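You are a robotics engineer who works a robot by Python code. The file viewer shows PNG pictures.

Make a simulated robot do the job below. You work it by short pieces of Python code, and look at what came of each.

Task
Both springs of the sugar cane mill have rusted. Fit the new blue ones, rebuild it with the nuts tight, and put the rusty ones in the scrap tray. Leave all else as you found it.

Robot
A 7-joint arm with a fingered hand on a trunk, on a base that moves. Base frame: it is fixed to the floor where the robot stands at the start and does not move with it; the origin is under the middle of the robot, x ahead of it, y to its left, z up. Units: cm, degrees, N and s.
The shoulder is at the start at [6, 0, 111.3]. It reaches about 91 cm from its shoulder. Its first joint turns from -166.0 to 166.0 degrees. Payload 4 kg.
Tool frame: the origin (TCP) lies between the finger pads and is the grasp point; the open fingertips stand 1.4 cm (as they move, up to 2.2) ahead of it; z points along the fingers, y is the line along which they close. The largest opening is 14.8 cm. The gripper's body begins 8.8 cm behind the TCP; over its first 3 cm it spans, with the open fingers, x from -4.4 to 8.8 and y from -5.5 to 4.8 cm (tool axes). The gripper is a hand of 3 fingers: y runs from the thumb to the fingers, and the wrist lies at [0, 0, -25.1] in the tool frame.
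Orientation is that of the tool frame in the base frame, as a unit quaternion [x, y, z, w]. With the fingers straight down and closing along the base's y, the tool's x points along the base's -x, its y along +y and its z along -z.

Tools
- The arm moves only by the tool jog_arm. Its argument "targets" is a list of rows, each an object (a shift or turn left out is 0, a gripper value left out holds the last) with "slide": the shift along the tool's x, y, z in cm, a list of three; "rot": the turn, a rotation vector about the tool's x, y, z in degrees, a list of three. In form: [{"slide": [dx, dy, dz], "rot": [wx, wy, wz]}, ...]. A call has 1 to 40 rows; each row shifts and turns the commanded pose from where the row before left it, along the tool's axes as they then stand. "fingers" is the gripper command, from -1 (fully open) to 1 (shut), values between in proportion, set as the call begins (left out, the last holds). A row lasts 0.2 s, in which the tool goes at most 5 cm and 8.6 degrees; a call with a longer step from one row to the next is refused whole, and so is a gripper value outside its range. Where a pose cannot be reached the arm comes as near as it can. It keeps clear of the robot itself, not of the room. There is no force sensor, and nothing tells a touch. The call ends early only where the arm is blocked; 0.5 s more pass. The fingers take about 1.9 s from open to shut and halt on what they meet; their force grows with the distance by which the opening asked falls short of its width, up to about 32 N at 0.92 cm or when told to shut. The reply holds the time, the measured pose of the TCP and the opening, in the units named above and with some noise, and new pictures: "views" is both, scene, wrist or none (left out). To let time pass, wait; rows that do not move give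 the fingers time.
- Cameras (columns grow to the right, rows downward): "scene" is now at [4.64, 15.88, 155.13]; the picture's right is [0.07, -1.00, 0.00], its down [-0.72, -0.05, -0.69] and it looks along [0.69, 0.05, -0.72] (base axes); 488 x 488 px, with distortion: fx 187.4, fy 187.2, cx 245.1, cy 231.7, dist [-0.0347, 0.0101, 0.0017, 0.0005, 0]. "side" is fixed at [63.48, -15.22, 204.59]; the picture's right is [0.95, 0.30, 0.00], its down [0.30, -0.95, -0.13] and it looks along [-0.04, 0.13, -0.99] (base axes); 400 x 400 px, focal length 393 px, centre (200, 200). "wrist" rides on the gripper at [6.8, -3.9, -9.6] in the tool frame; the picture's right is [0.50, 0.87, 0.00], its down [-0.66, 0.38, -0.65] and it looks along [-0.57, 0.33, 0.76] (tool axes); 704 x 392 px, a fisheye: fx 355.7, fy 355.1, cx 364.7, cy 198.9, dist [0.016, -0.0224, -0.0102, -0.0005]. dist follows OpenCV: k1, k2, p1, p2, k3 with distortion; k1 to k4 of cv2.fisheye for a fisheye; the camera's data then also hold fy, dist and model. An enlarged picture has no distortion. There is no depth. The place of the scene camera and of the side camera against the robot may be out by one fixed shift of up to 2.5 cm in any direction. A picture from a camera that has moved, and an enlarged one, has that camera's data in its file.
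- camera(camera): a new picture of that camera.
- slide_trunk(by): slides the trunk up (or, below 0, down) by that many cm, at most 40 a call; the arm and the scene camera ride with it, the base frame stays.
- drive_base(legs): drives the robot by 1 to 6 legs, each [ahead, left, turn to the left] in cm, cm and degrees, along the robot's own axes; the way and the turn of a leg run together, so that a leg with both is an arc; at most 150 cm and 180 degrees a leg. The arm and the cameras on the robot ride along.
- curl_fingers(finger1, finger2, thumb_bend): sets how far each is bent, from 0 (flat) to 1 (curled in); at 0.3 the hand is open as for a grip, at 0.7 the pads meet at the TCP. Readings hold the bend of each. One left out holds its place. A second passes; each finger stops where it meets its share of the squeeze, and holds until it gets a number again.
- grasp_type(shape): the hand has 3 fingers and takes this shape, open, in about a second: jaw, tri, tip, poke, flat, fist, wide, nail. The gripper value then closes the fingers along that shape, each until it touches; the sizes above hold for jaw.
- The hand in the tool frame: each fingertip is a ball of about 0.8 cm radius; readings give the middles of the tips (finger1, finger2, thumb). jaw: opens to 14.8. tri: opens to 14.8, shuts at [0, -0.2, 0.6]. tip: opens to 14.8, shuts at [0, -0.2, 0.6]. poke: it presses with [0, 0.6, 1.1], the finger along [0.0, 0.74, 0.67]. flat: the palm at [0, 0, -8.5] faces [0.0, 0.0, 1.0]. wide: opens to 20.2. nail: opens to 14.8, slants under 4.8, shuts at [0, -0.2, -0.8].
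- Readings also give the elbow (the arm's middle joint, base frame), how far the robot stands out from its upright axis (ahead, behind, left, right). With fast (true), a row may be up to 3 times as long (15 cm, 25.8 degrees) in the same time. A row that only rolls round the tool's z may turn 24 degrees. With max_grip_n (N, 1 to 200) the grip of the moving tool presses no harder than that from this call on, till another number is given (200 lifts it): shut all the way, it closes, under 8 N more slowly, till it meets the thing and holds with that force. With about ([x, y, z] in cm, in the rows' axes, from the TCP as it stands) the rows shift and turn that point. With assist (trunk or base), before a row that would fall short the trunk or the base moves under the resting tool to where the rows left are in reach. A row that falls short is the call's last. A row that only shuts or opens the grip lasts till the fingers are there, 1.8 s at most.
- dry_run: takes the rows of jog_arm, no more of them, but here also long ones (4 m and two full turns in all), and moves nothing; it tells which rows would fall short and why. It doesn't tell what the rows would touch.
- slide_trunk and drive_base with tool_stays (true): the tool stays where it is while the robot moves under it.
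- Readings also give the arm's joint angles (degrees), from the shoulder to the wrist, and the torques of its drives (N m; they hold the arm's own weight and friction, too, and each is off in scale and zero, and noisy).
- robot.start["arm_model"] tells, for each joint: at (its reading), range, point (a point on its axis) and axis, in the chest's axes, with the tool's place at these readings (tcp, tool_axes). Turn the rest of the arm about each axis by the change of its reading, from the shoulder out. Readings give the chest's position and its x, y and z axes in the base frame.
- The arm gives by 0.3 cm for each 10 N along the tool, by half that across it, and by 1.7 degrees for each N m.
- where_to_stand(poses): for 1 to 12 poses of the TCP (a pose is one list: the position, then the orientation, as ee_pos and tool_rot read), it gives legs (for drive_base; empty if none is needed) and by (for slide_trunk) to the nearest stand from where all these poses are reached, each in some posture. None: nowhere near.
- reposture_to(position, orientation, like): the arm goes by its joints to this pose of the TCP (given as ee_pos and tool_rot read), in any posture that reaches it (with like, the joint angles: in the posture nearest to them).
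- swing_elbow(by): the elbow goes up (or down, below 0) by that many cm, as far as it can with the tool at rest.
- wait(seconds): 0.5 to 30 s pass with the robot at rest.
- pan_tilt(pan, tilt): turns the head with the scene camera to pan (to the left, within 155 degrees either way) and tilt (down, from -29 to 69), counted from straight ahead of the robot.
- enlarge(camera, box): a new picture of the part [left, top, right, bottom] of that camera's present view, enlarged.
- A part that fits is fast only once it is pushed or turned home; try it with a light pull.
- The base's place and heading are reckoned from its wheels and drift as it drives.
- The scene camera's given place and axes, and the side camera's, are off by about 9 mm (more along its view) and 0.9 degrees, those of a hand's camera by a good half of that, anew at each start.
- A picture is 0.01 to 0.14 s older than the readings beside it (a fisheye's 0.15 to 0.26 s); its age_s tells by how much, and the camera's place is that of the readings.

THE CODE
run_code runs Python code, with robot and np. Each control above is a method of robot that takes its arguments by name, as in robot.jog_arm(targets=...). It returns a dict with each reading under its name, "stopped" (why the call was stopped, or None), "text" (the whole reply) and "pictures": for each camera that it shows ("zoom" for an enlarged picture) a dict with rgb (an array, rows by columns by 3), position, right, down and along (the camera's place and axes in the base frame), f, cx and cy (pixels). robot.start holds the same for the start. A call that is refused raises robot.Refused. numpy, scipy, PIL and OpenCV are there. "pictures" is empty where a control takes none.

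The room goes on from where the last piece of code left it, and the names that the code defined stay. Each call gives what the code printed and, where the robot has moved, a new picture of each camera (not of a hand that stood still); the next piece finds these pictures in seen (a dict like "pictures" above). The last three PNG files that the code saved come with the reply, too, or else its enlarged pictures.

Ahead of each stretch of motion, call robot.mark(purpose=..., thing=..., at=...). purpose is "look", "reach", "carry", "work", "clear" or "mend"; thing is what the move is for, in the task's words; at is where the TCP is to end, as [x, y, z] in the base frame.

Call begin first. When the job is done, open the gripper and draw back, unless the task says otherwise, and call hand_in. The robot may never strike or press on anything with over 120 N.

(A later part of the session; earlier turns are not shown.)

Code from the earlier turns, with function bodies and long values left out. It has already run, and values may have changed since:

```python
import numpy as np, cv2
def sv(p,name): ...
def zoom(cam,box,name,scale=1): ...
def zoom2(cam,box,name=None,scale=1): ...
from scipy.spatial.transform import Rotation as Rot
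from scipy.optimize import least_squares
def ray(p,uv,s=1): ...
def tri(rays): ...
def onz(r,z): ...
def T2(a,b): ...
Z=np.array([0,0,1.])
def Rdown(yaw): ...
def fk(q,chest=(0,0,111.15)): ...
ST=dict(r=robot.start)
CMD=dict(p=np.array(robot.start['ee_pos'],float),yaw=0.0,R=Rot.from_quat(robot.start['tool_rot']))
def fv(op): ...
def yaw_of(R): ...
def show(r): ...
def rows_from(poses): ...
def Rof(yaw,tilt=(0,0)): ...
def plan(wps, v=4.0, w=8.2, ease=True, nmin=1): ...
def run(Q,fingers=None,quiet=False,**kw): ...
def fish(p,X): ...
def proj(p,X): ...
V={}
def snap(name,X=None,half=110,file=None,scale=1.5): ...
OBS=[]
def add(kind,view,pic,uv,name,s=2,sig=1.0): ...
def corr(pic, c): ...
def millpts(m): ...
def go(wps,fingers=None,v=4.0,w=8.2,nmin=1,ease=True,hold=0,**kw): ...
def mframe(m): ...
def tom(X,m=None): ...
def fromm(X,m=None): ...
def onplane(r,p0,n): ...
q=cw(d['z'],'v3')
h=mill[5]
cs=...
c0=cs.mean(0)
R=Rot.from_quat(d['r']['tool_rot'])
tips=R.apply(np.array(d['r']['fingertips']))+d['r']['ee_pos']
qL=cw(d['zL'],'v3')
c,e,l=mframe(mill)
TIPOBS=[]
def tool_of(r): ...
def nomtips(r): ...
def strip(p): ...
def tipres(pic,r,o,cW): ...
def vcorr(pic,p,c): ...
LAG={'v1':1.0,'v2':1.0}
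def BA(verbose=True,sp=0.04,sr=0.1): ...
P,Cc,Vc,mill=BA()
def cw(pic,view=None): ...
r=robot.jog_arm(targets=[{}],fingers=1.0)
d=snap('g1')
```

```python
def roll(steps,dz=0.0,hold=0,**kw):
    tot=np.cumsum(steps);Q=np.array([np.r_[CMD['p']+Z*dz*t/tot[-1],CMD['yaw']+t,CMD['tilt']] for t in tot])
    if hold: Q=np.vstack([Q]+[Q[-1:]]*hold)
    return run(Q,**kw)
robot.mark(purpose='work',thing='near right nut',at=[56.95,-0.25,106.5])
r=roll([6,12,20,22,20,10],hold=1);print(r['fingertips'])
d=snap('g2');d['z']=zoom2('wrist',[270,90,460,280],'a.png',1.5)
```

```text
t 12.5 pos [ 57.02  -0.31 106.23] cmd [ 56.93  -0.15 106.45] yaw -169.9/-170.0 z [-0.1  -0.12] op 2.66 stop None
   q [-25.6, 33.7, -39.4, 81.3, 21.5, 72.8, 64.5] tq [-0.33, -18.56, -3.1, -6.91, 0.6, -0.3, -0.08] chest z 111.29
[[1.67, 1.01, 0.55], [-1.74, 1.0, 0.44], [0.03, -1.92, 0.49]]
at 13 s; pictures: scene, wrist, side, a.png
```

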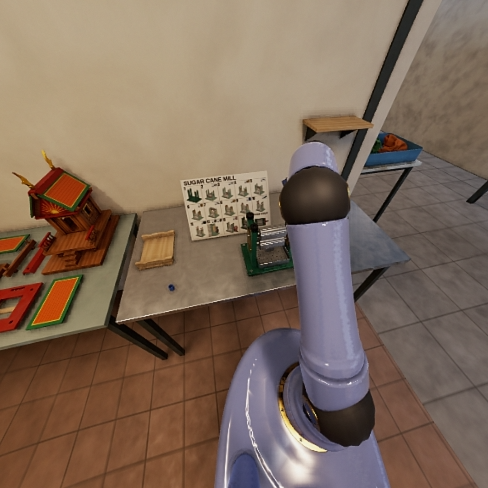

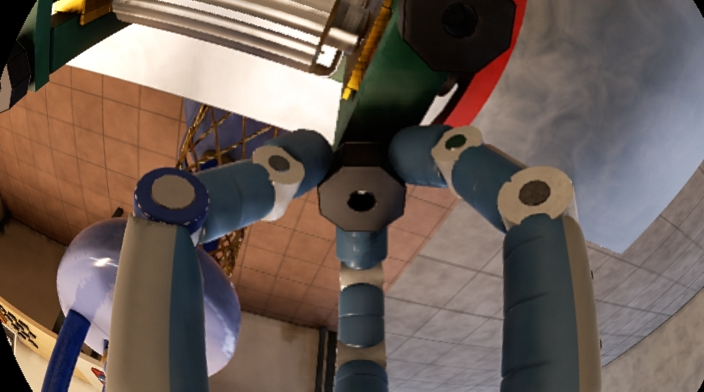

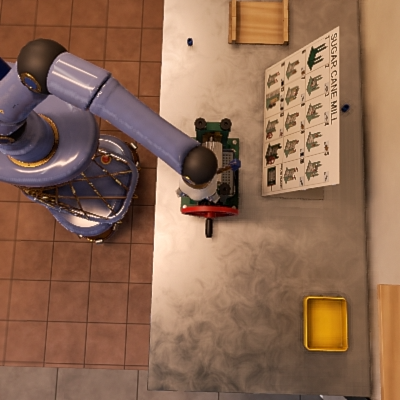

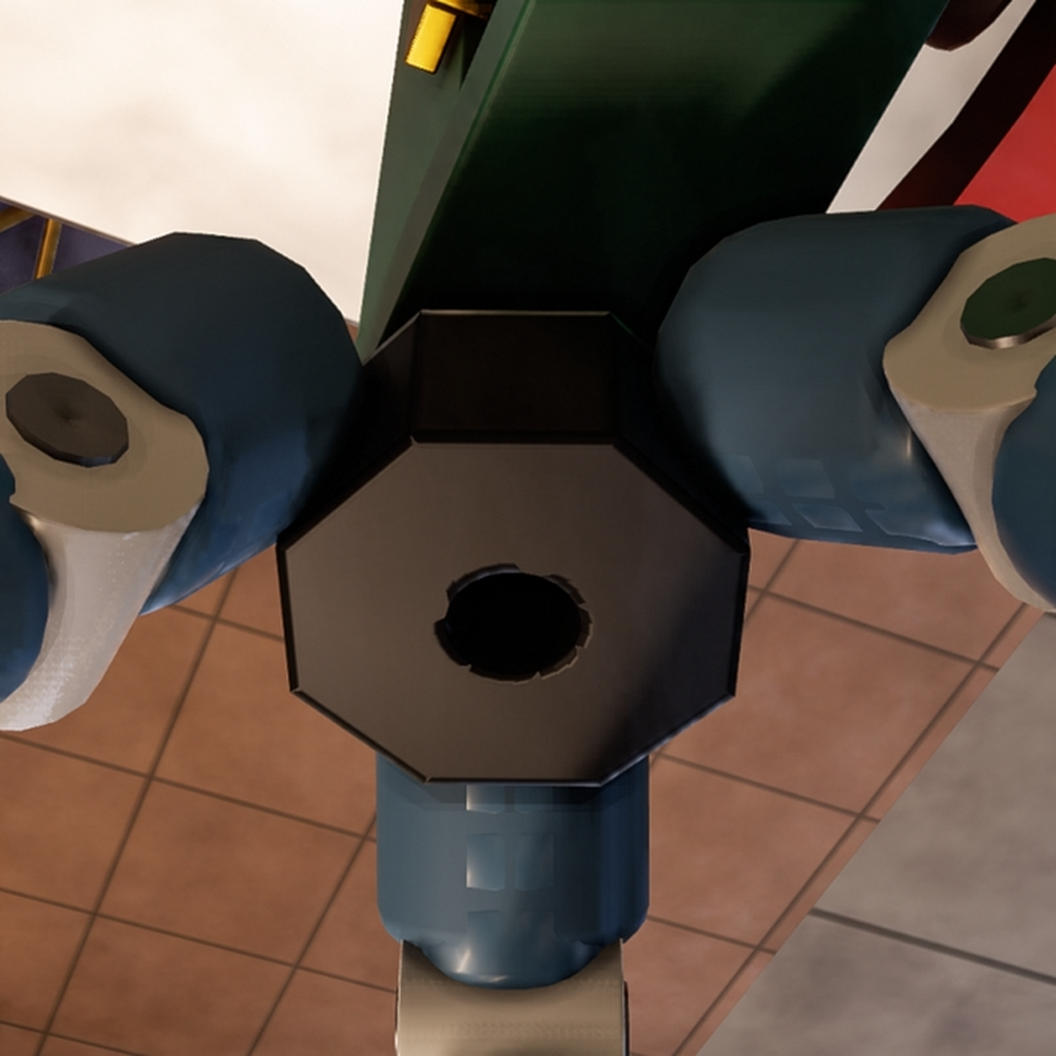

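```python
from scipy.ndimage import map_coordinates, gaussian_filter
RN_=1.60
def octa(x,R=RN_):
    a=np.radians(x[3]+45*np.arange(8));pts=np.c_[R*np.cos(a),R*np.sin(a),np.zeros(8)]
    if len(x)>4: pts=Rot.from_rotvec([x[4],x[5],0],degrees=True).apply(pts)
    return pts+x[:3]
def fit_pts(q,uvs,s,x0,tilt=False,fixR=RN_):
    uvs=(np.array(uvs,float)+.5)/s-.5
    best=None
    for a0 in range(0,45,9):
        x=np.r_[x0[:3],a0] if not tilt else np.r_[x0[:3],a0,0,0]
        for it in range(3):
            pr=proj(q,octa(x,fixR));idx=[np.argmin(np.linalg.norm(pr-pr.mean(0)+uvs.mean(0)*(len(uvs)==8)+pr.mean(0)*(len(uvs)!=8)-u,axis=1)) for u in uvs]
            sres=least_squares(lambda x:(proj(q,octa(x,fixR))[idx]-uvs).ravel(),x);x=sres.x
        if best is None or sres.cost<best[0]: best=(sres.cost,x)
    return best[1],np.sqrt(2*best[0]/uvs.size)
c1=[(403,409),(606,409),(740,523),(727,669),(596,759),(415,758),(281,667),(270,521)]
c2=[(413,438),(614,439),(750,552),(735,697),(604,786),(423,784),(290,692),(277,548)]
for nm,cc in (('g1',c1),('g2',c2)):
    q=cw(V[nm]['z']);x,e=fit_pts(q,cc,1.5,P['RN']);print(nm,x,e)
    print('  axis',tri([ray(q,np.mean(cc,0),1.5),(P['RN'],Z)]))
q=cw(V['g1']['z']);print(tri([ray(q,(505,596),1.5),(P['RN'],Z)]))
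q=cw(V['g2']['z']);print(tri([ray(q,(513,623),1.5),(P['RN'],Z)]))
V['g2']['z2']=zoom2('wrist',[300,0,540,240],'a.png',1.5)
```

```text
g1 [ 57.08  -0.21 106.54  16.67] 1.002838668163383
  axis (array([ 57.  ,  -0.21, 106.41]), array([0.06, 0.06]))
g2 [ 56.86  -0.34 106.67  16.64] 1.02146110288771
  axis (array([ 56.96,  -0.25, 106.74]), array([0., 0.]))
(array([ 57.  ,  -0.21, 106.47]), array([0.06, 0.06]))
(array([ 56.96,  -0.25, 106.8 ]), array([0., 0.]))
at 13 s; pictures: a.png
```

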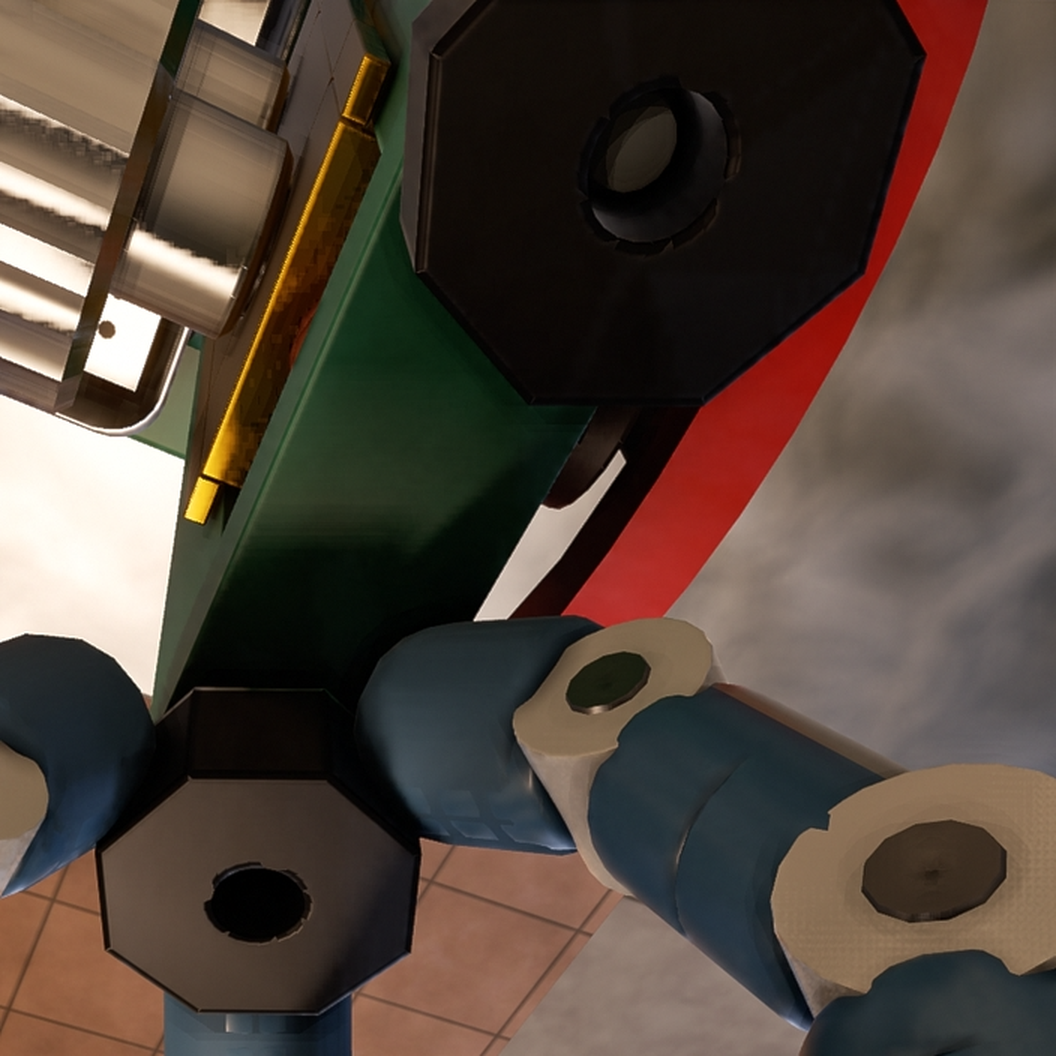

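```python
q=cw(V['g2']['z2'])
xF,e=fit_pts(q,[(415,271),(533,404),(704,405),(866,272),(925,55),(428,58)],1.5,P['RF']);print(xF,e,P['RF'])
xN,e=fit_pts(q,[(188,775),(332,775),(419,851),(412,953),(324,1014),(199,1013),(106,951),(100,850)],1.5,P['RN']);print(xN,e,P['RN'])
q2=dict(q);q2['position']=q['position']+P['RF']-xF[:3]
print(tri([ray(q2,(259,903),1.5),(P['RN'],Z)]))
# raw wrist pictures g1: RF hole (173,137), RN (361,196)
```

```text
[ 63.2    1.6  106.62  17.36] 1.255819311679623 [ 63.33   1.62 106.53]
[ 56.86  -0.36 106.64  16.95] 1.1973826842834387 [ 56.95  -0.25 106.53]
(array([ 56.98,  -0.28, 106.57]), array([0.04, 0.04]))
at 13 s; pictures: none, as the robot has not moved
```

```python
r=roll([10,20,23,23,23,23,23,23,23,22,12],dz=0.25,hold=1,fast=True);print(r['fingertips'])
d=snap('g3');d['z']=zoom2('wrist',[270,90,460,280],'a.png',1.5)
print(fish(d['raw'],P['RF']))
d['z2']=zoom2('wrist',[300,100,560,330],'b.png',1.5)
```

```text
t 15.2 pos [ 57.03  -0.19 106.34] cmd [ 56.93  -0.15 106.7 ] yaw 55.0/55.0 z [ 0.21 -0.15] op 2.58 stop None
   q [3.6, 28.2, 4.9, 82.0, -2.7, 69.6, -143.4] tq [-2.23, -22.67, 2.46, -7.63, 1.18, 0.89, -0.04] chest z 111.21
[[1.68, 0.86, 0.44], [-1.74, 1.0, 0.44], [-0.03, -1.98, 0.53]]
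[[217.45 236.92]]
at 15 s; pictures: scene, wrist, side, a.png, b.png
```

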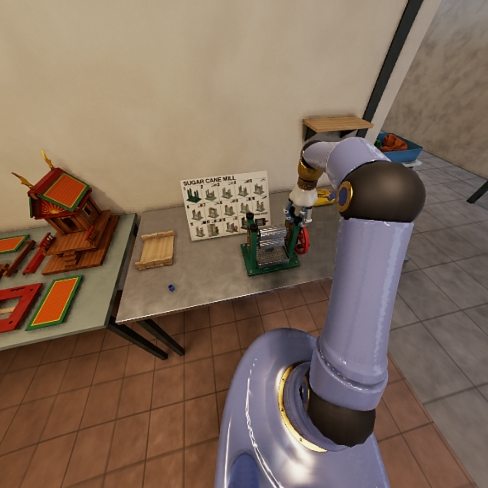

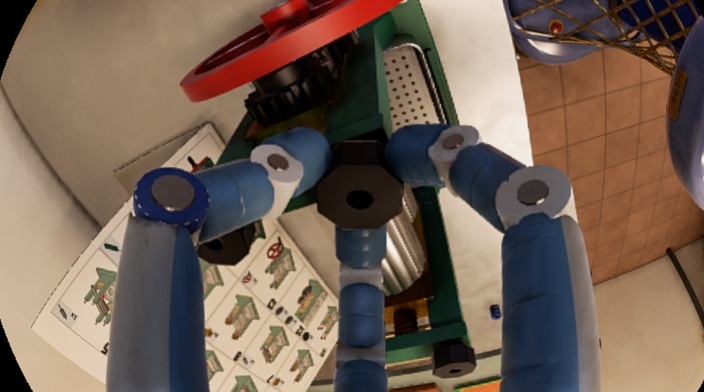

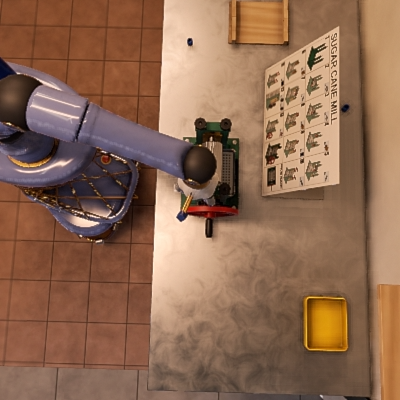

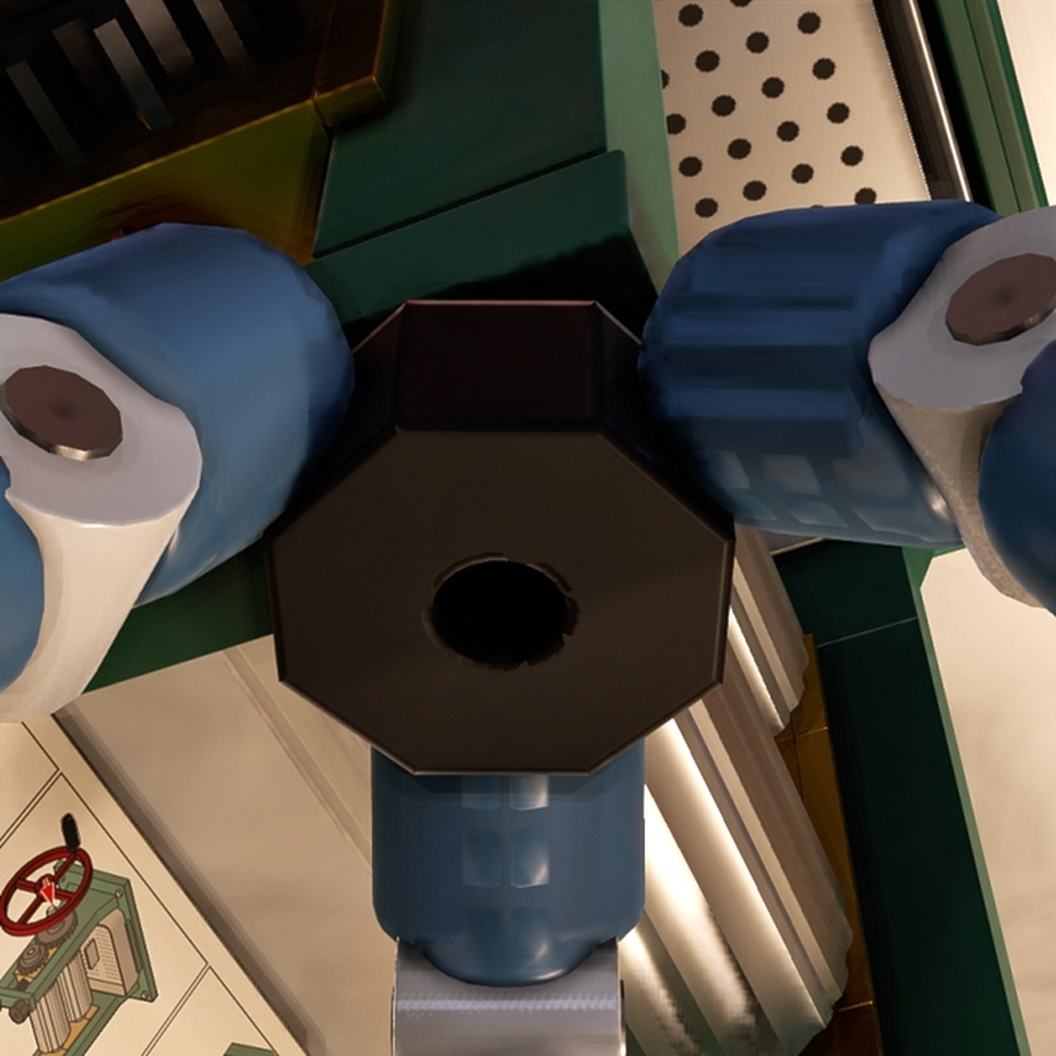

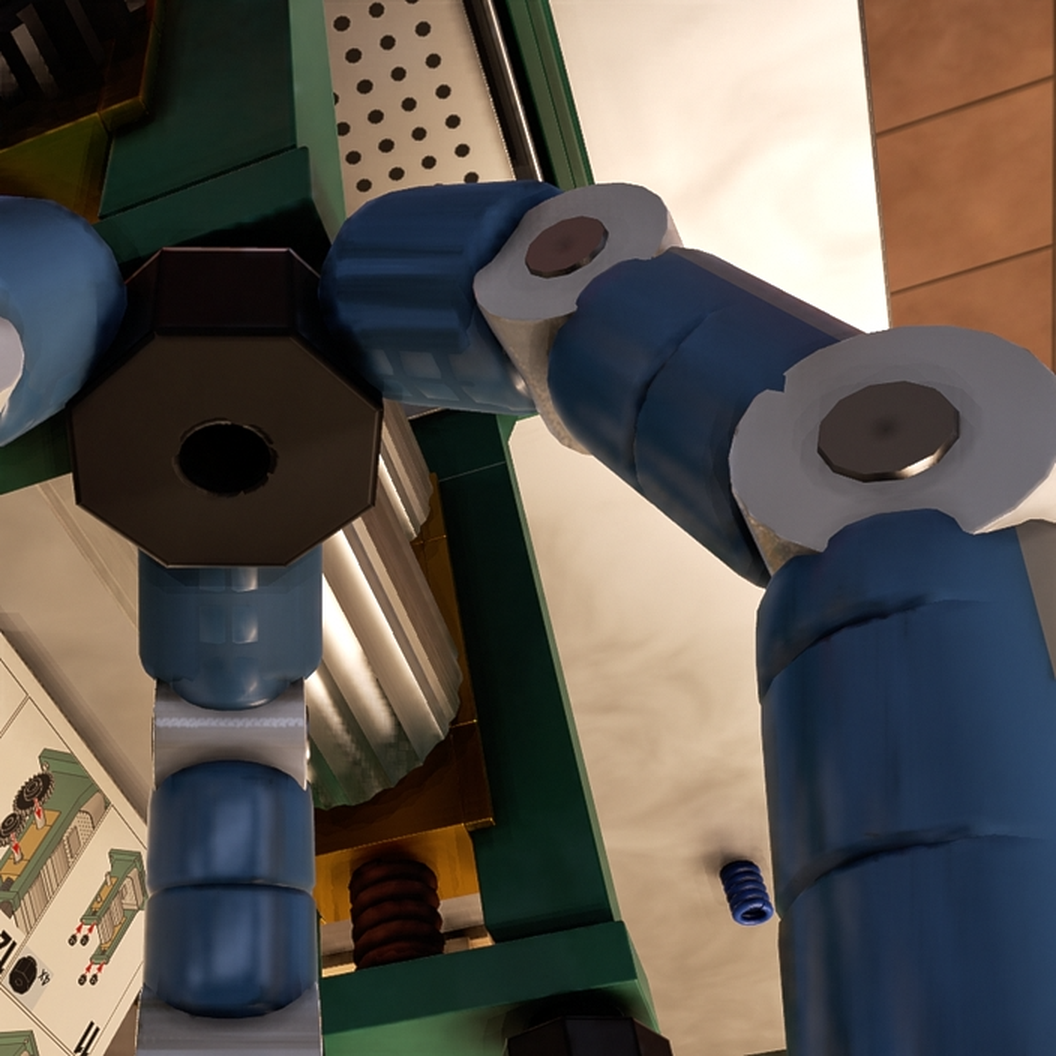

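```python
d=V['g3'];q=cw(d['z'])
x,e=fit_pts(q,[(396,427),(601,428),(734,542),(722,684),(590,774),(413,773),(276,681),(265,537)],1.5,P['RN']);print(x,e)
print(tri([ray(q,(501,612),1.5),(P['RN'],Z)]))
def totool(X,r):
    p,R=tool_of(r);return R.inv().apply(X-p)
def fingerpt(d,key,uv,s,ang,side):
    q=cw(d[key]);p,R=tool_of(d['r']);a=np.radians(ang)
    u=R.apply([np.cos(a),np.sin(a),0]);n=R.apply([-np.sin(a),np.cos(a),0])
    X=onplane(ray(q,uv,s),p+n*side,n);return np.array([(X-p)@u,totool(X,d['r'])[2]])
for nm,uv in dict(dist=(567,246),mid=(888,430)).items(): print('g3 f1',nm,fingerpt(d,'z2',uv,1.5,30,-0.95))
print('rim dist',fingerpt(d,'z2',(640,187),1.5,30,-0.9),fingerpt(d,'z2',(478,285),1.5,30,-0.9),'rim mid',fingerpt(d,'z2',(1000,345),1.5,30,-0.95))
print('v3 f1 dist',fingerpt(V['v3'],'z',(1277,782),2,30,-0.95),'rim',fingerpt(V['v3'],'z',(1375,712),2,30,-0.9),'mid',fingerpt(V['v3'],'zP',(451,812),2,30,-0.95))
print('v3 th dist',fingerpt(V['v3'],'z',(203,871),2,270,0.95),'rim',fingerpt(V['v3'],'z',(100,797),2,270,0.9))
add('W','g3',d['z2'],(752,911),'s1',s=1.5,sig=2)
```

```text
[ 57.01  -0.3  106.77  16.62] 0.8953061162359954
(array([ 56.98,  -0.25, 106.69]), array([0.03, 0.03]))
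g3 f1 dist [ 3.79 -0.86]
g3 f1 mid [ 5.11 -4.  ]
rim dist [ 4.48 -0.46] [ 3.01 -0.75] rim mid [ 5.85 -3.69]
v3 f1 dist [ 4.65 -1.13] rim [ 5.35 -0.81] mid [ 5.64 -4.25]
v3 th dist [ 4.07 -1.63] rim [ 4.8  -1.29]
at 15 s; pictures: none, as the robot has not moved
```

```python
def steps_for(a,mx=23.5):
    s=np.sign(a);a=abs(a)
    n=3
    while True:
        w=np.ones(n);w[0]=0.55;w[-1]=0.5
        if w.sum()*mx>=a: break
        n+=1
    return list(s*a*w/w.sum())
def stroke(a,dz=0.0,fingers=None,hold=0,wait=True,**kw):
    tot=np.cumsum(steps_for(a))
    Q=np.array([np.r_[CMD['p']+Z*dz*t/tot[-1],CMD['yaw']+t,CMD['tilt']] for t in tot])
    if hold: Q=np.vstack([Q]+[Q[-1:]]*hold)
    if fingers is not None and wait: Q=np.vstack([np.r_[CMD['p'],CMD['yaw'],CMD['tilt']],Q])
    if dz!=0: kw['fast']=True
    return run(Q,fingers,**kw)
def rows_from(poses):
    p=CMD['p'];R=CMD['R'];rows=[]
    for p2,R2 in poses:
        rows.append({'slide':[round(float(v),5)+0.0 for v in R.inv().apply(p2-p)],'rot':[round(float(v),5)+0.0 for v in (R.inv()*R2).as_rotvec(degrees=True)]})
        p,R=p2,R2
    return rows
r=stroke(-315,fingers=fv(4.0),hold=1);print(r['fingertips'])
d=snap('g4');d['z']=zoom2('wrist',[270,90,460,280],'a.png',1.5)
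d['z2']=zoom2('wrist',[130,60,420,250],'b.png',1.5)
r=stroke(335,dz=0.3,fingers=1.0,max_grip_n=15,hold=1);print(r['fingertips'])
d=snap('g5');d['z']=zoom2('wrist',[270,90,460,280],'c.png',1.5)
```

```text
t 19.8 pos [ 56.93  -0.09 106.65] cmd [ 56.93  -0.15 106.7 ] yaw 99.7/-260.0 z [0. 0.] op 3.96 stop None
   q [-36.0, 40.5, -59.1, 81.3, 34.8, 77.6, 146.2] tq [0.13, -15.05, -3.98, -4.61, 0.0, 0.07, -0.11] chest z 111.33
[[2.41, 1.37, 0.61], [-2.45, 1.4, 0.58], [0.04, -2.78, 0.61]]
t 24.2 pos [ 57.02  -0.23 106.84] cmd [ 56.93  -0.15 107.  ] yaw 75.2/75.0 z [0. 0.] op 2.58 stop None
   q [6.2, 28.5, 8.8, 81.1, -4.5, 70.5, -162.2] tq [-0.05, -20.59, 1.0, -7.23, 0.03, 0.28, -0.13] chest z 111.31
[[1.9, 1.09, 0.57], [-1.59, 1.0, 0.6], [-0.06, -2.02, 0.59]]
at 24 s; pictures: scene, wrist, side, a.png, b.png, c.png
```

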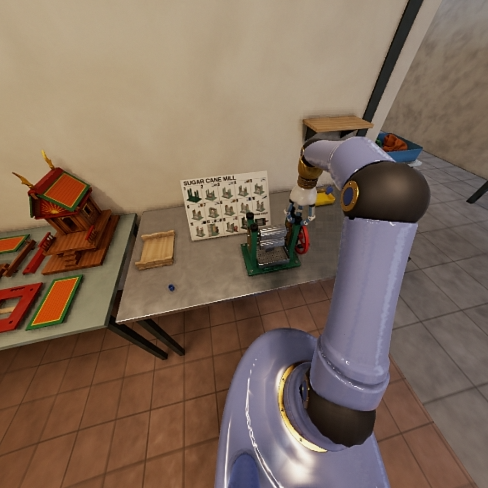

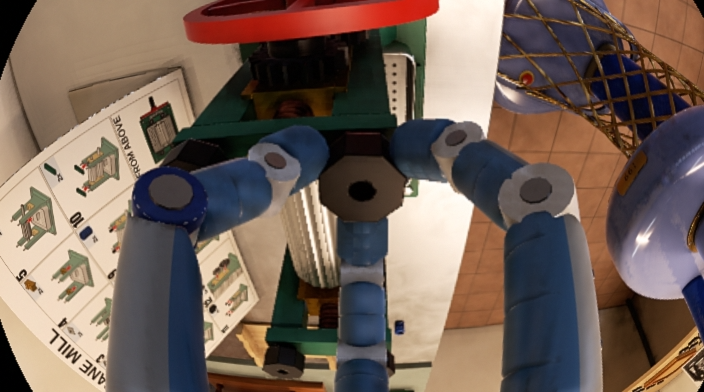

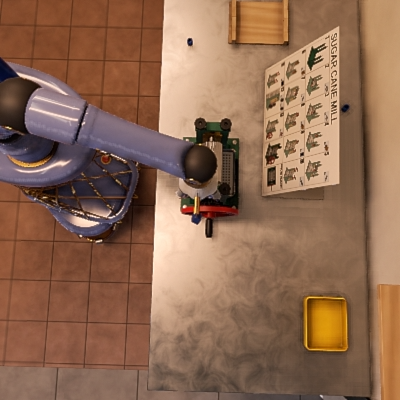

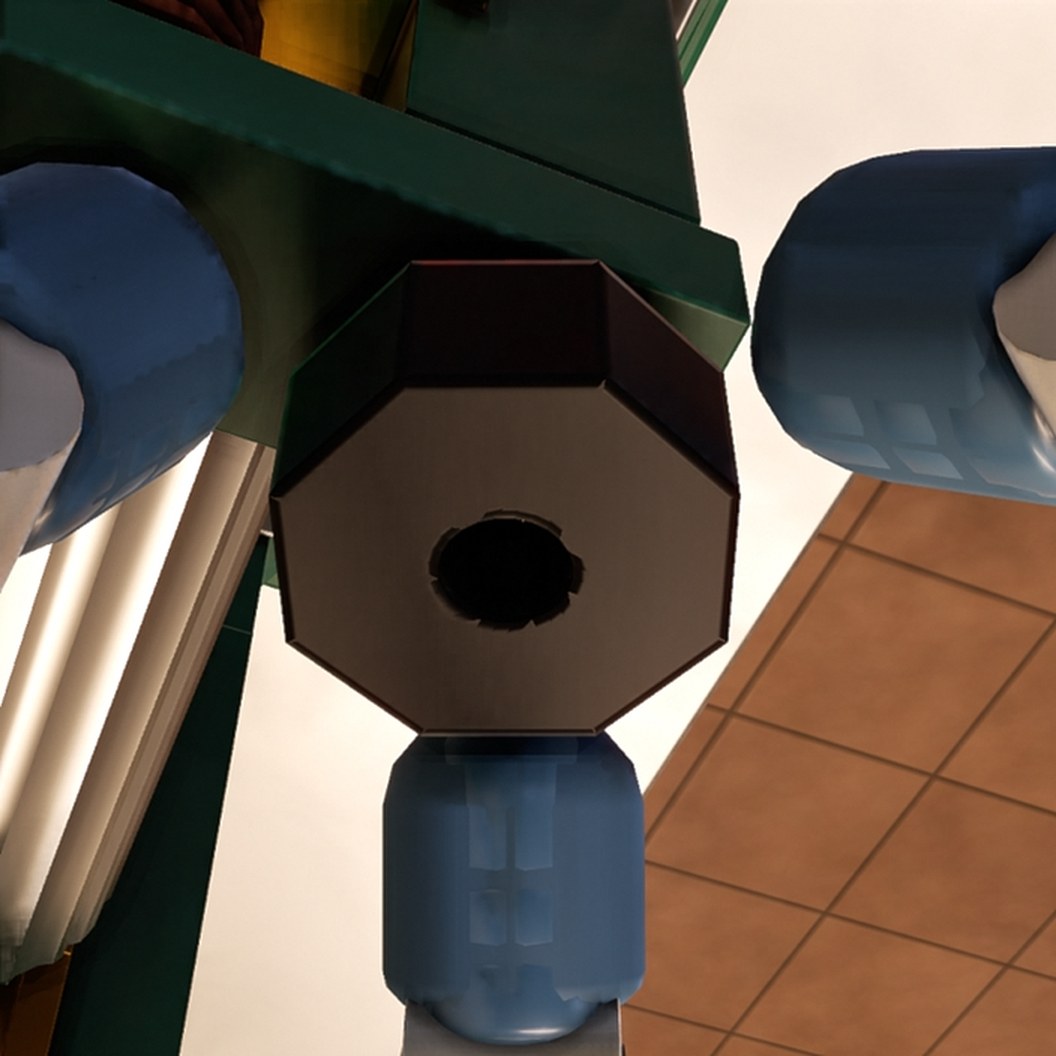

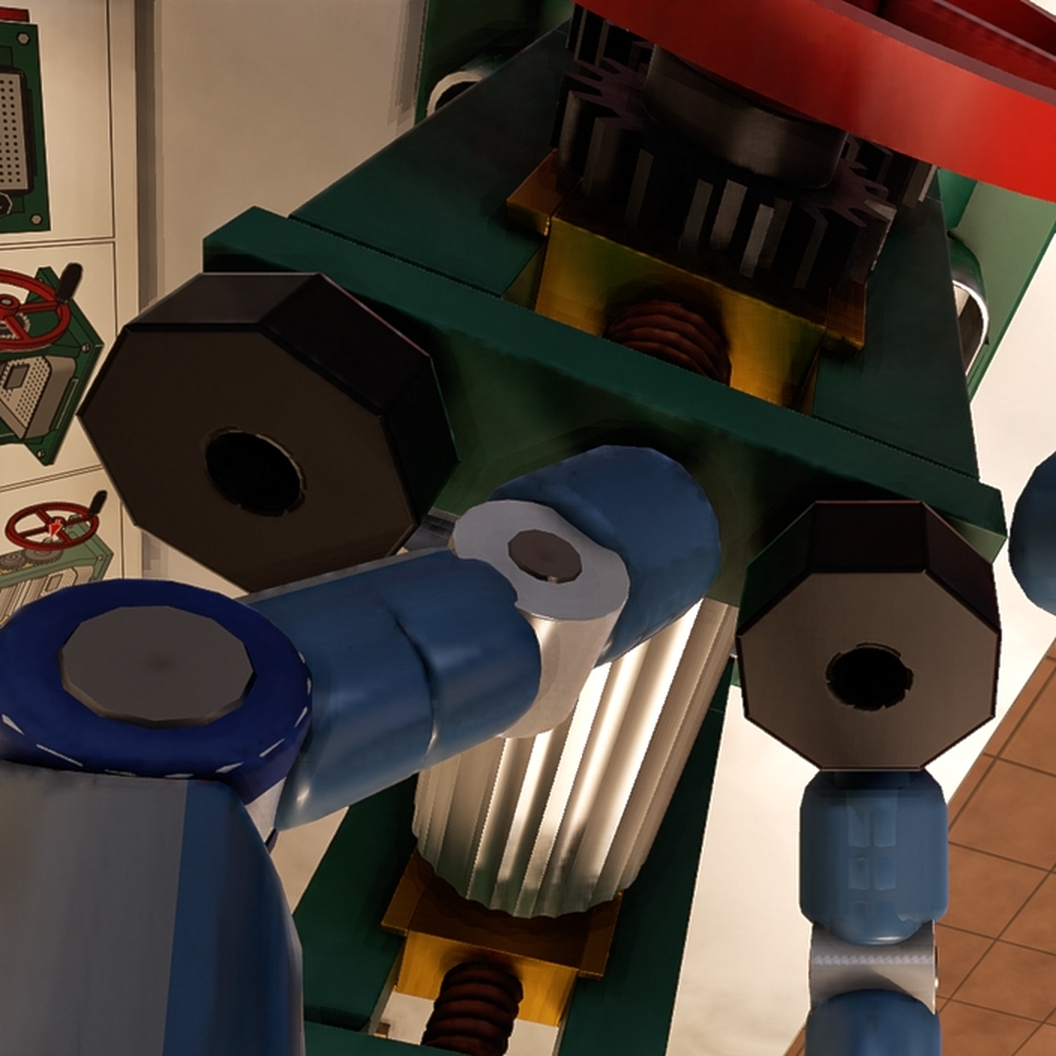

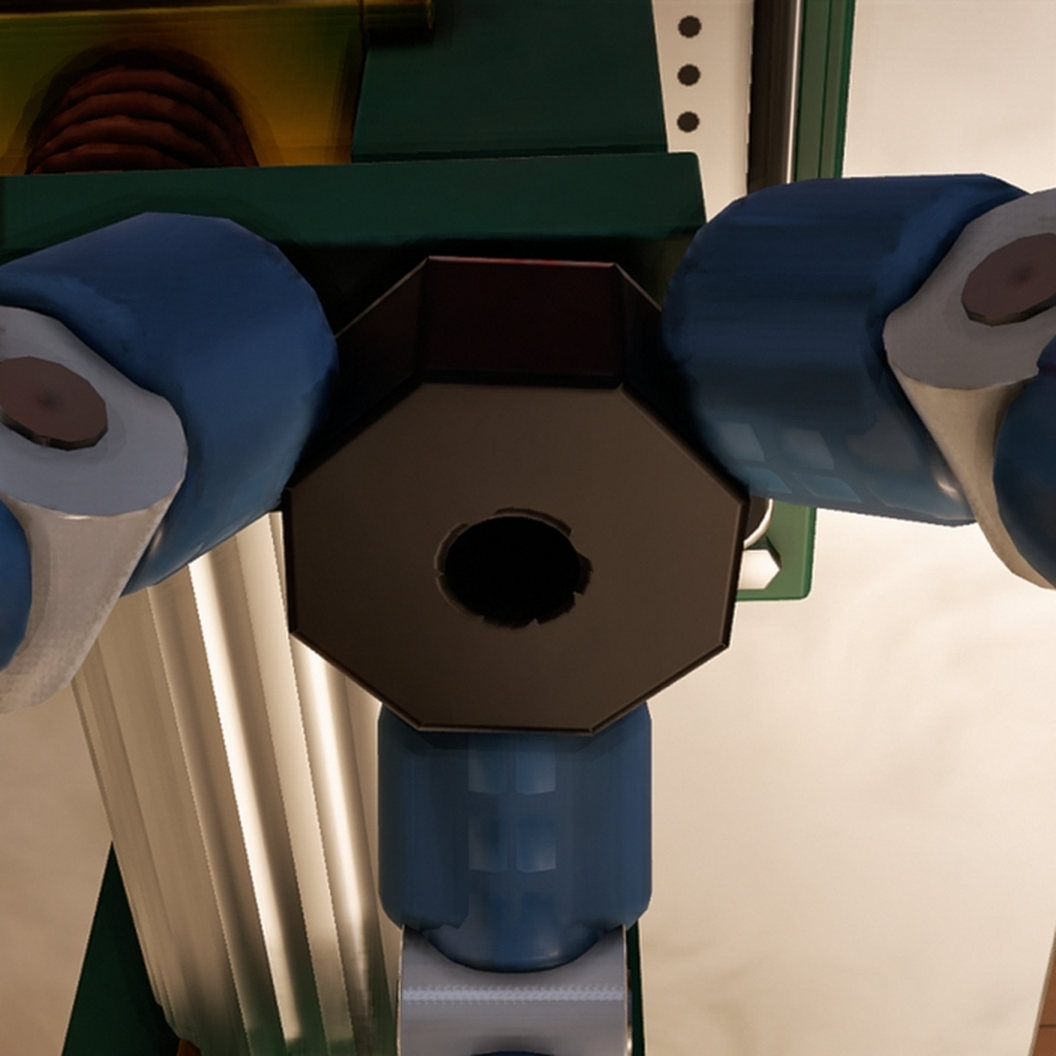

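```python
q=cw(V['g4']['z2'])
print('g4 RF',tri([ray(q,(255,474),1.5),(P['RF'],Z)]),'RN',tri([ray(q,(870,677),1.5),(P['RN'],Z)]))
q=cw(V['g4']['z']);print('g4',tri([ray(q,(506,570),1.5),(P['RN'],Z)]))
q=cw(V['g5']['z']);print('g5',tri([ray(q,(514,568),1.5),(P['RN'],Z)]))
print(fit_pts(q,[(420,380),(622,385),(749,502),(729,648),(593,735),(417,730),(289,632),(286,487)],1.5,P['RN']))
for nm,uv in (('g1',(701,252)),('g4',(700,226))):
    print(nm,tom(onplane(ray(cw(V[nm]['z']),uv,1.5),fromm([0,-mill[4]-1.15,0]),l)))
print('g4 corner',tom(onplane(ray(cw(V['g4']['z']),(737,240),1.5),fromm([0,-mill[4]-1.15,0]),l)),tom(onplane(ray(cw(V['g4']['z']),(750,322),1.5),fromm([0,-mill[4]-1.15,0]),l)))
print('g3 corner',tom(onplane(ray(cw(V['g3']['z']),(622,151),1.5),fromm([0,-mill[4]-1.15,0]),l)))
print('g5 corner',tom(onplane(ray(cw(V['g5']['z']),(696,153),1.5),fromm([0,-mill[4]-1.15,0]),l)))
```

```text
g4 RF (array([ 63.29,   1.63, 106.48]), array([0.04, 0.04])) RN (array([ 56.88,  -0.31, 106.67]), array([0.09, 0.09]))
g4 (array([ 56.88,  -0.3 , 106.67]), array([0.09, 0.09]))
g5 (array([ 56.98,  -0.24, 106.8 ]), array([0.02, 0.02]))
(array([ 57.01,  -0.25, 106.84, -10.12]), np.float64(0.9530410123717733))
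g1 [ -4.29  -9.7  103.22]
g4 [ -4.65  -9.7  103.06]
g4 corner [ -4.98  -9.7  103.06] [ -4.98  -9.7  104.28]
g3 corner [ -4.64  -9.7  103.25]
g5 corner [ -4.67  -9.7  103.24]
at 24 s; pictures: none, as the robot has not moved
```

```python
r=stroke(-358,dz=-0.2,fingers=fv(4.0),quiet=False)
r=stroke(360,dz=0.45,fingers=1.0,hold=1);print(r['fingertips'])
d=snap('g6');d['z']=zoom2('wrist',[270,90,460,280],'c.png',1.5)
```

```text
t 29.0 pos [ 56.97  -0.12 106.75] cmd [ 56.93  -0.15 106.8 ] yaw 76.6/-283.0 z [ 0.32 -0.04] op 4.11 stop None
   q [-38.3, 42.7, -64.2, 81.5, 38.4, 79.2, 166.7] tq [0.42, -14.92, -4.47, -4.43, -0.01, 0.08, -0.11] chest z 111.31
t 33.9 pos [ 56.92  -0.22 106.98] cmd [ 56.93  -0.15 107.25] yaw 76.9/77.0 z [-0.34 -0.12] op 2.83 stop None
   q [6.2, 28.6, 8.8, 80.6, -4.5, 71.3, -164.0] tq [1.31, -20.58, -0.04, -7.53, -0.4, 0.16, -0.06] chest z 111.27
[[1.85, 0.95, 0.65], [-1.57, 1.01, 0.49], [-0.06, -2.2, 0.5]]
at 34 s; pictures: scene, wrist, side, c.png
```

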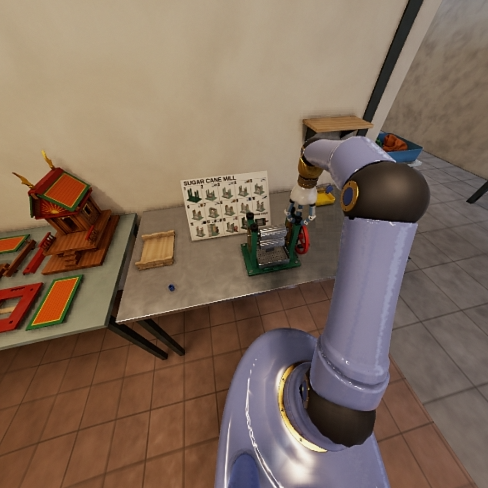

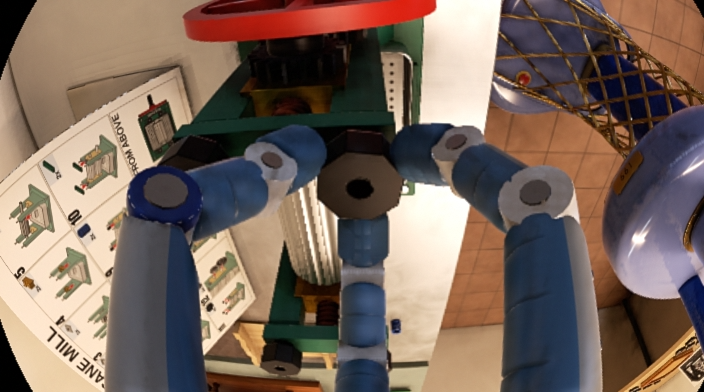

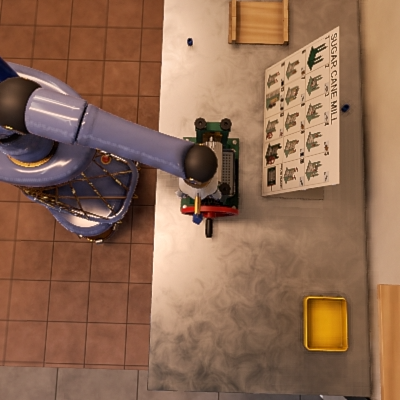

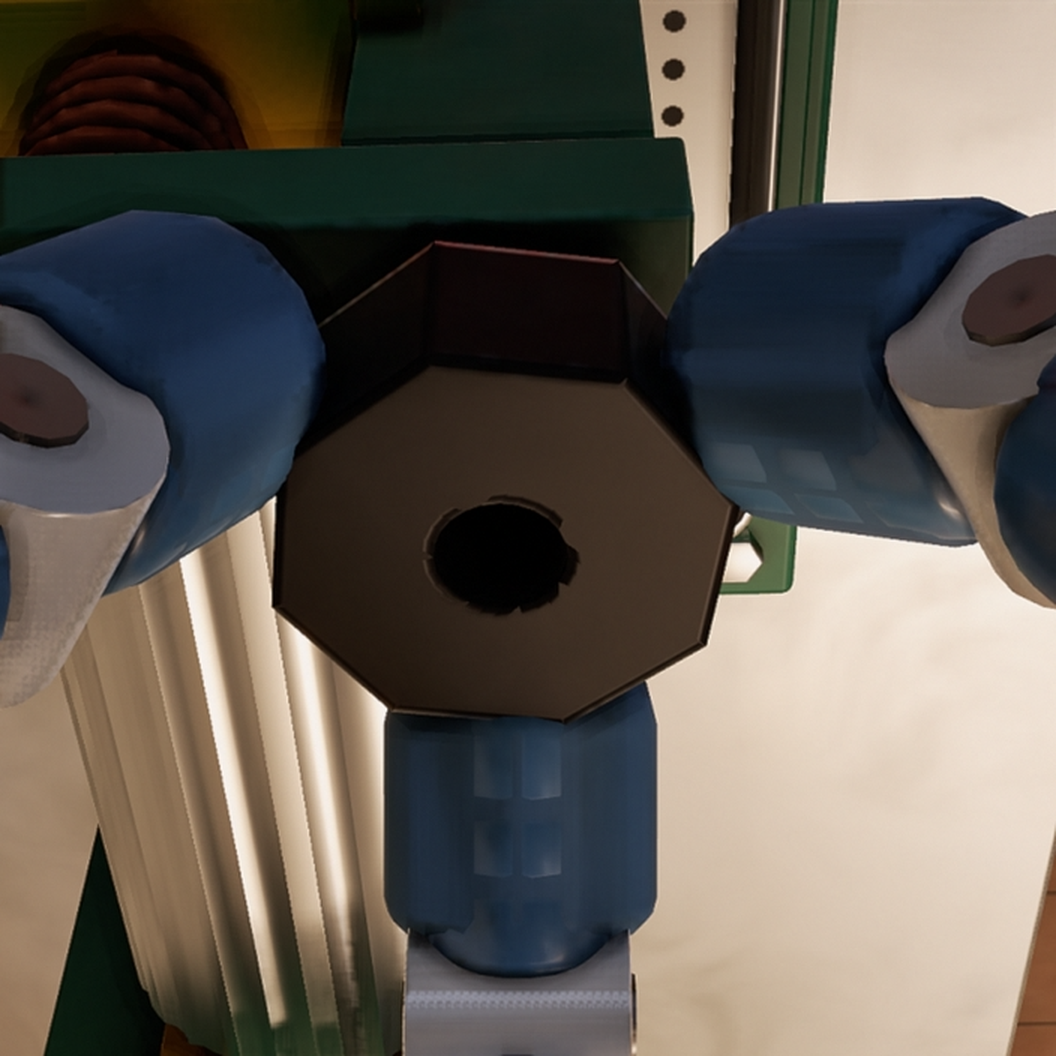

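```python
robot.mark(purpose='carry',thing='near right nut',at=[56.93,-0.15,107.85])
r=go([(CMD['p']+[0,0,0.6],None)],nmin=2,hold=1);print(r['fingertips'])
d=snap('g7');d['z']=zoom2('wrist',[270,90,460,280],'c.png',1.5)
```

```text
t 34.6 pos [ 57.02  -0.18 107.25] cmd [ 56.93  -0.15 107.85] yaw 76.8/77.0 z [-0.41 -0.03] op 2.72 stop None
   q [6.2, 28.7, 8.8, 80.1, -4.4, 71.9, -163.8] tq [1.33, -26.14, 0.03, -12.18, -0.66, -0.58, -0.11] chest z 111.23
[[1.81, 1.14, 0.66], [-1.68, 1.03, 0.61], [0.04, -2.08, 0.5]]
at 35 s; pictures: scene, wrist, side, c.png
```

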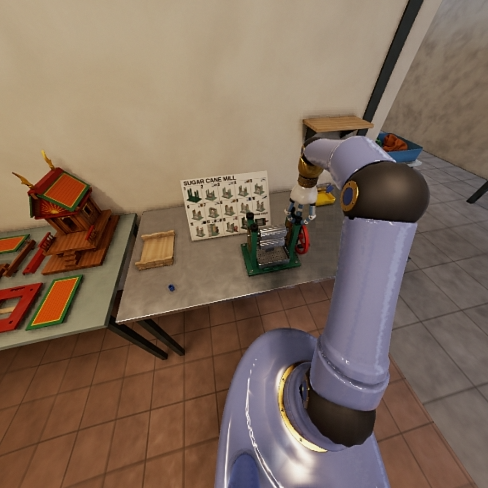

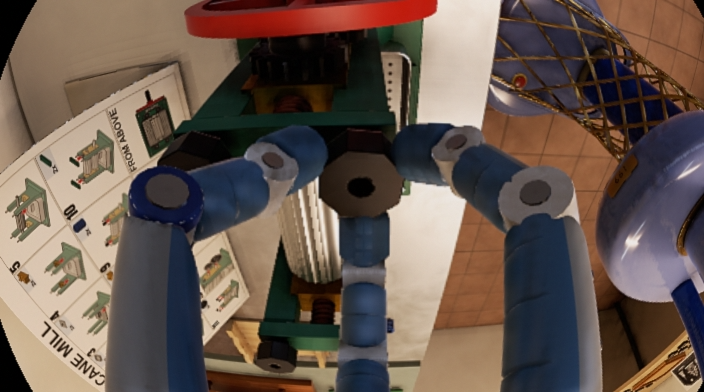

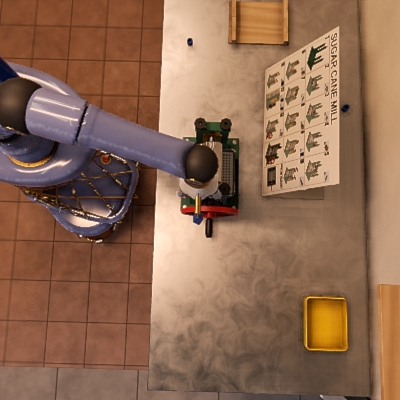

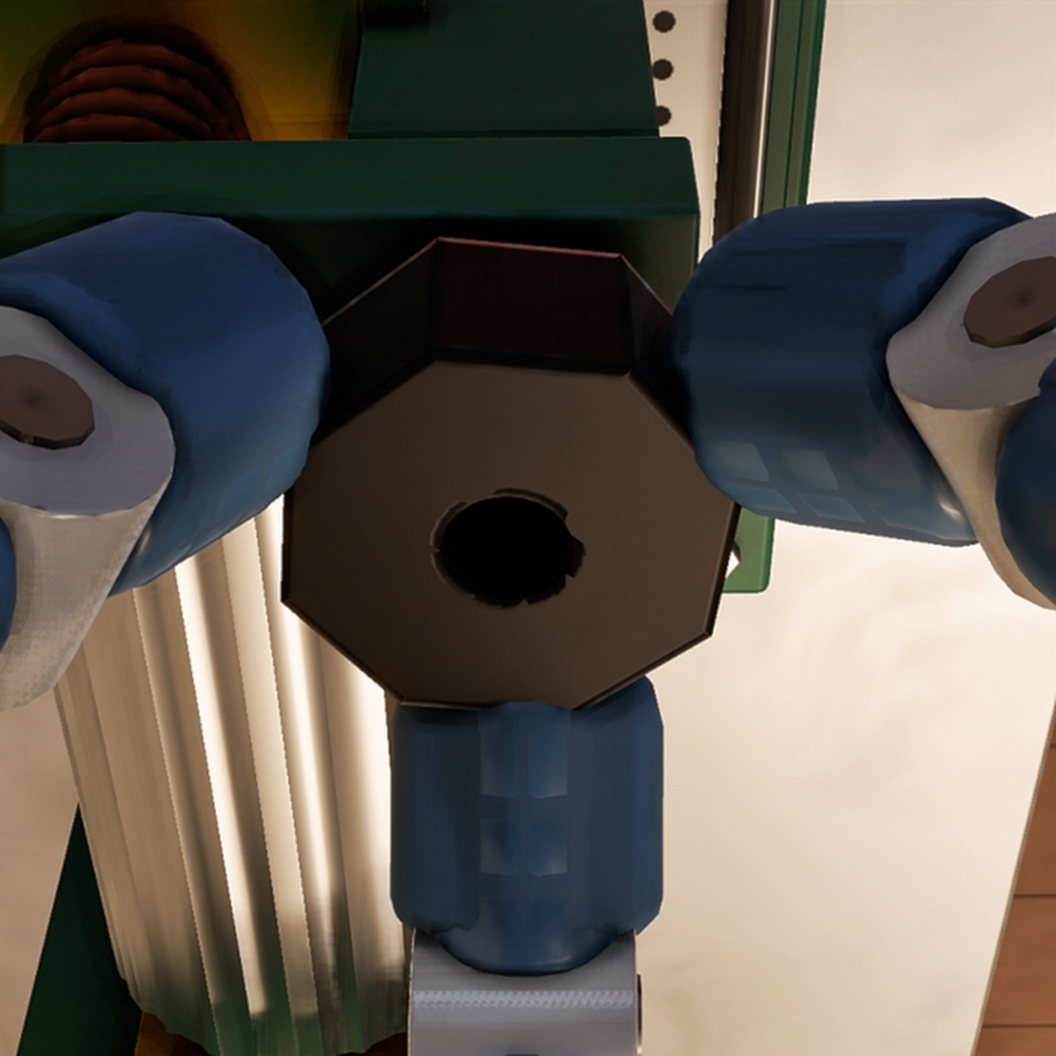

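```python
robot.mark(purpose='work',thing='near right nut',at=[56.93,-0.15,106.95])
r=go([([56.93,-0.15,106.95],None)],nmin=4)
r=stroke(-360,fingers=fv(4.0),hold=1)
d=snap('g8');d['z']=zoom2('wrist',[270,90,460,280],'a.png',1.5)
d['z2']=zoom2('wrist',[130,60,420,250],'b.png',1.5)
d['S']=zoom2('side',[185,112,251,178],'c.png',2)
```

```text
t 35.7 pos [ 56.9   -0.23 107.04] cmd [ 56.93  -0.15 106.95] yaw 76.8/77.0 z [0. 0.] op 2.81 stop None
   q [6.3, 28.5, 8.9, 80.9, -4.5, 70.8, -163.8] tq [0.44, -16.93, 0.06, -6.28, -0.24, -0.12, -0.01] chest z 111.32
t 40.6 pos [ 57.01  -0.06 107.09] cmd [ 56.93  -0.15 106.95] yaw 76.6/-283.0 z [0.09 0.07] op 4.04 stop None
   q [-37.7, 42.3, -63.6, 80.9, 38.0, 79.6, 167.0] tq [0.44, -14.93, -4.49, -4.61, -0.02, 0.08, -0.1] chest z 111.28
at 41 s; pictures: scene, wrist, side, a.png, b.png, c.png
```

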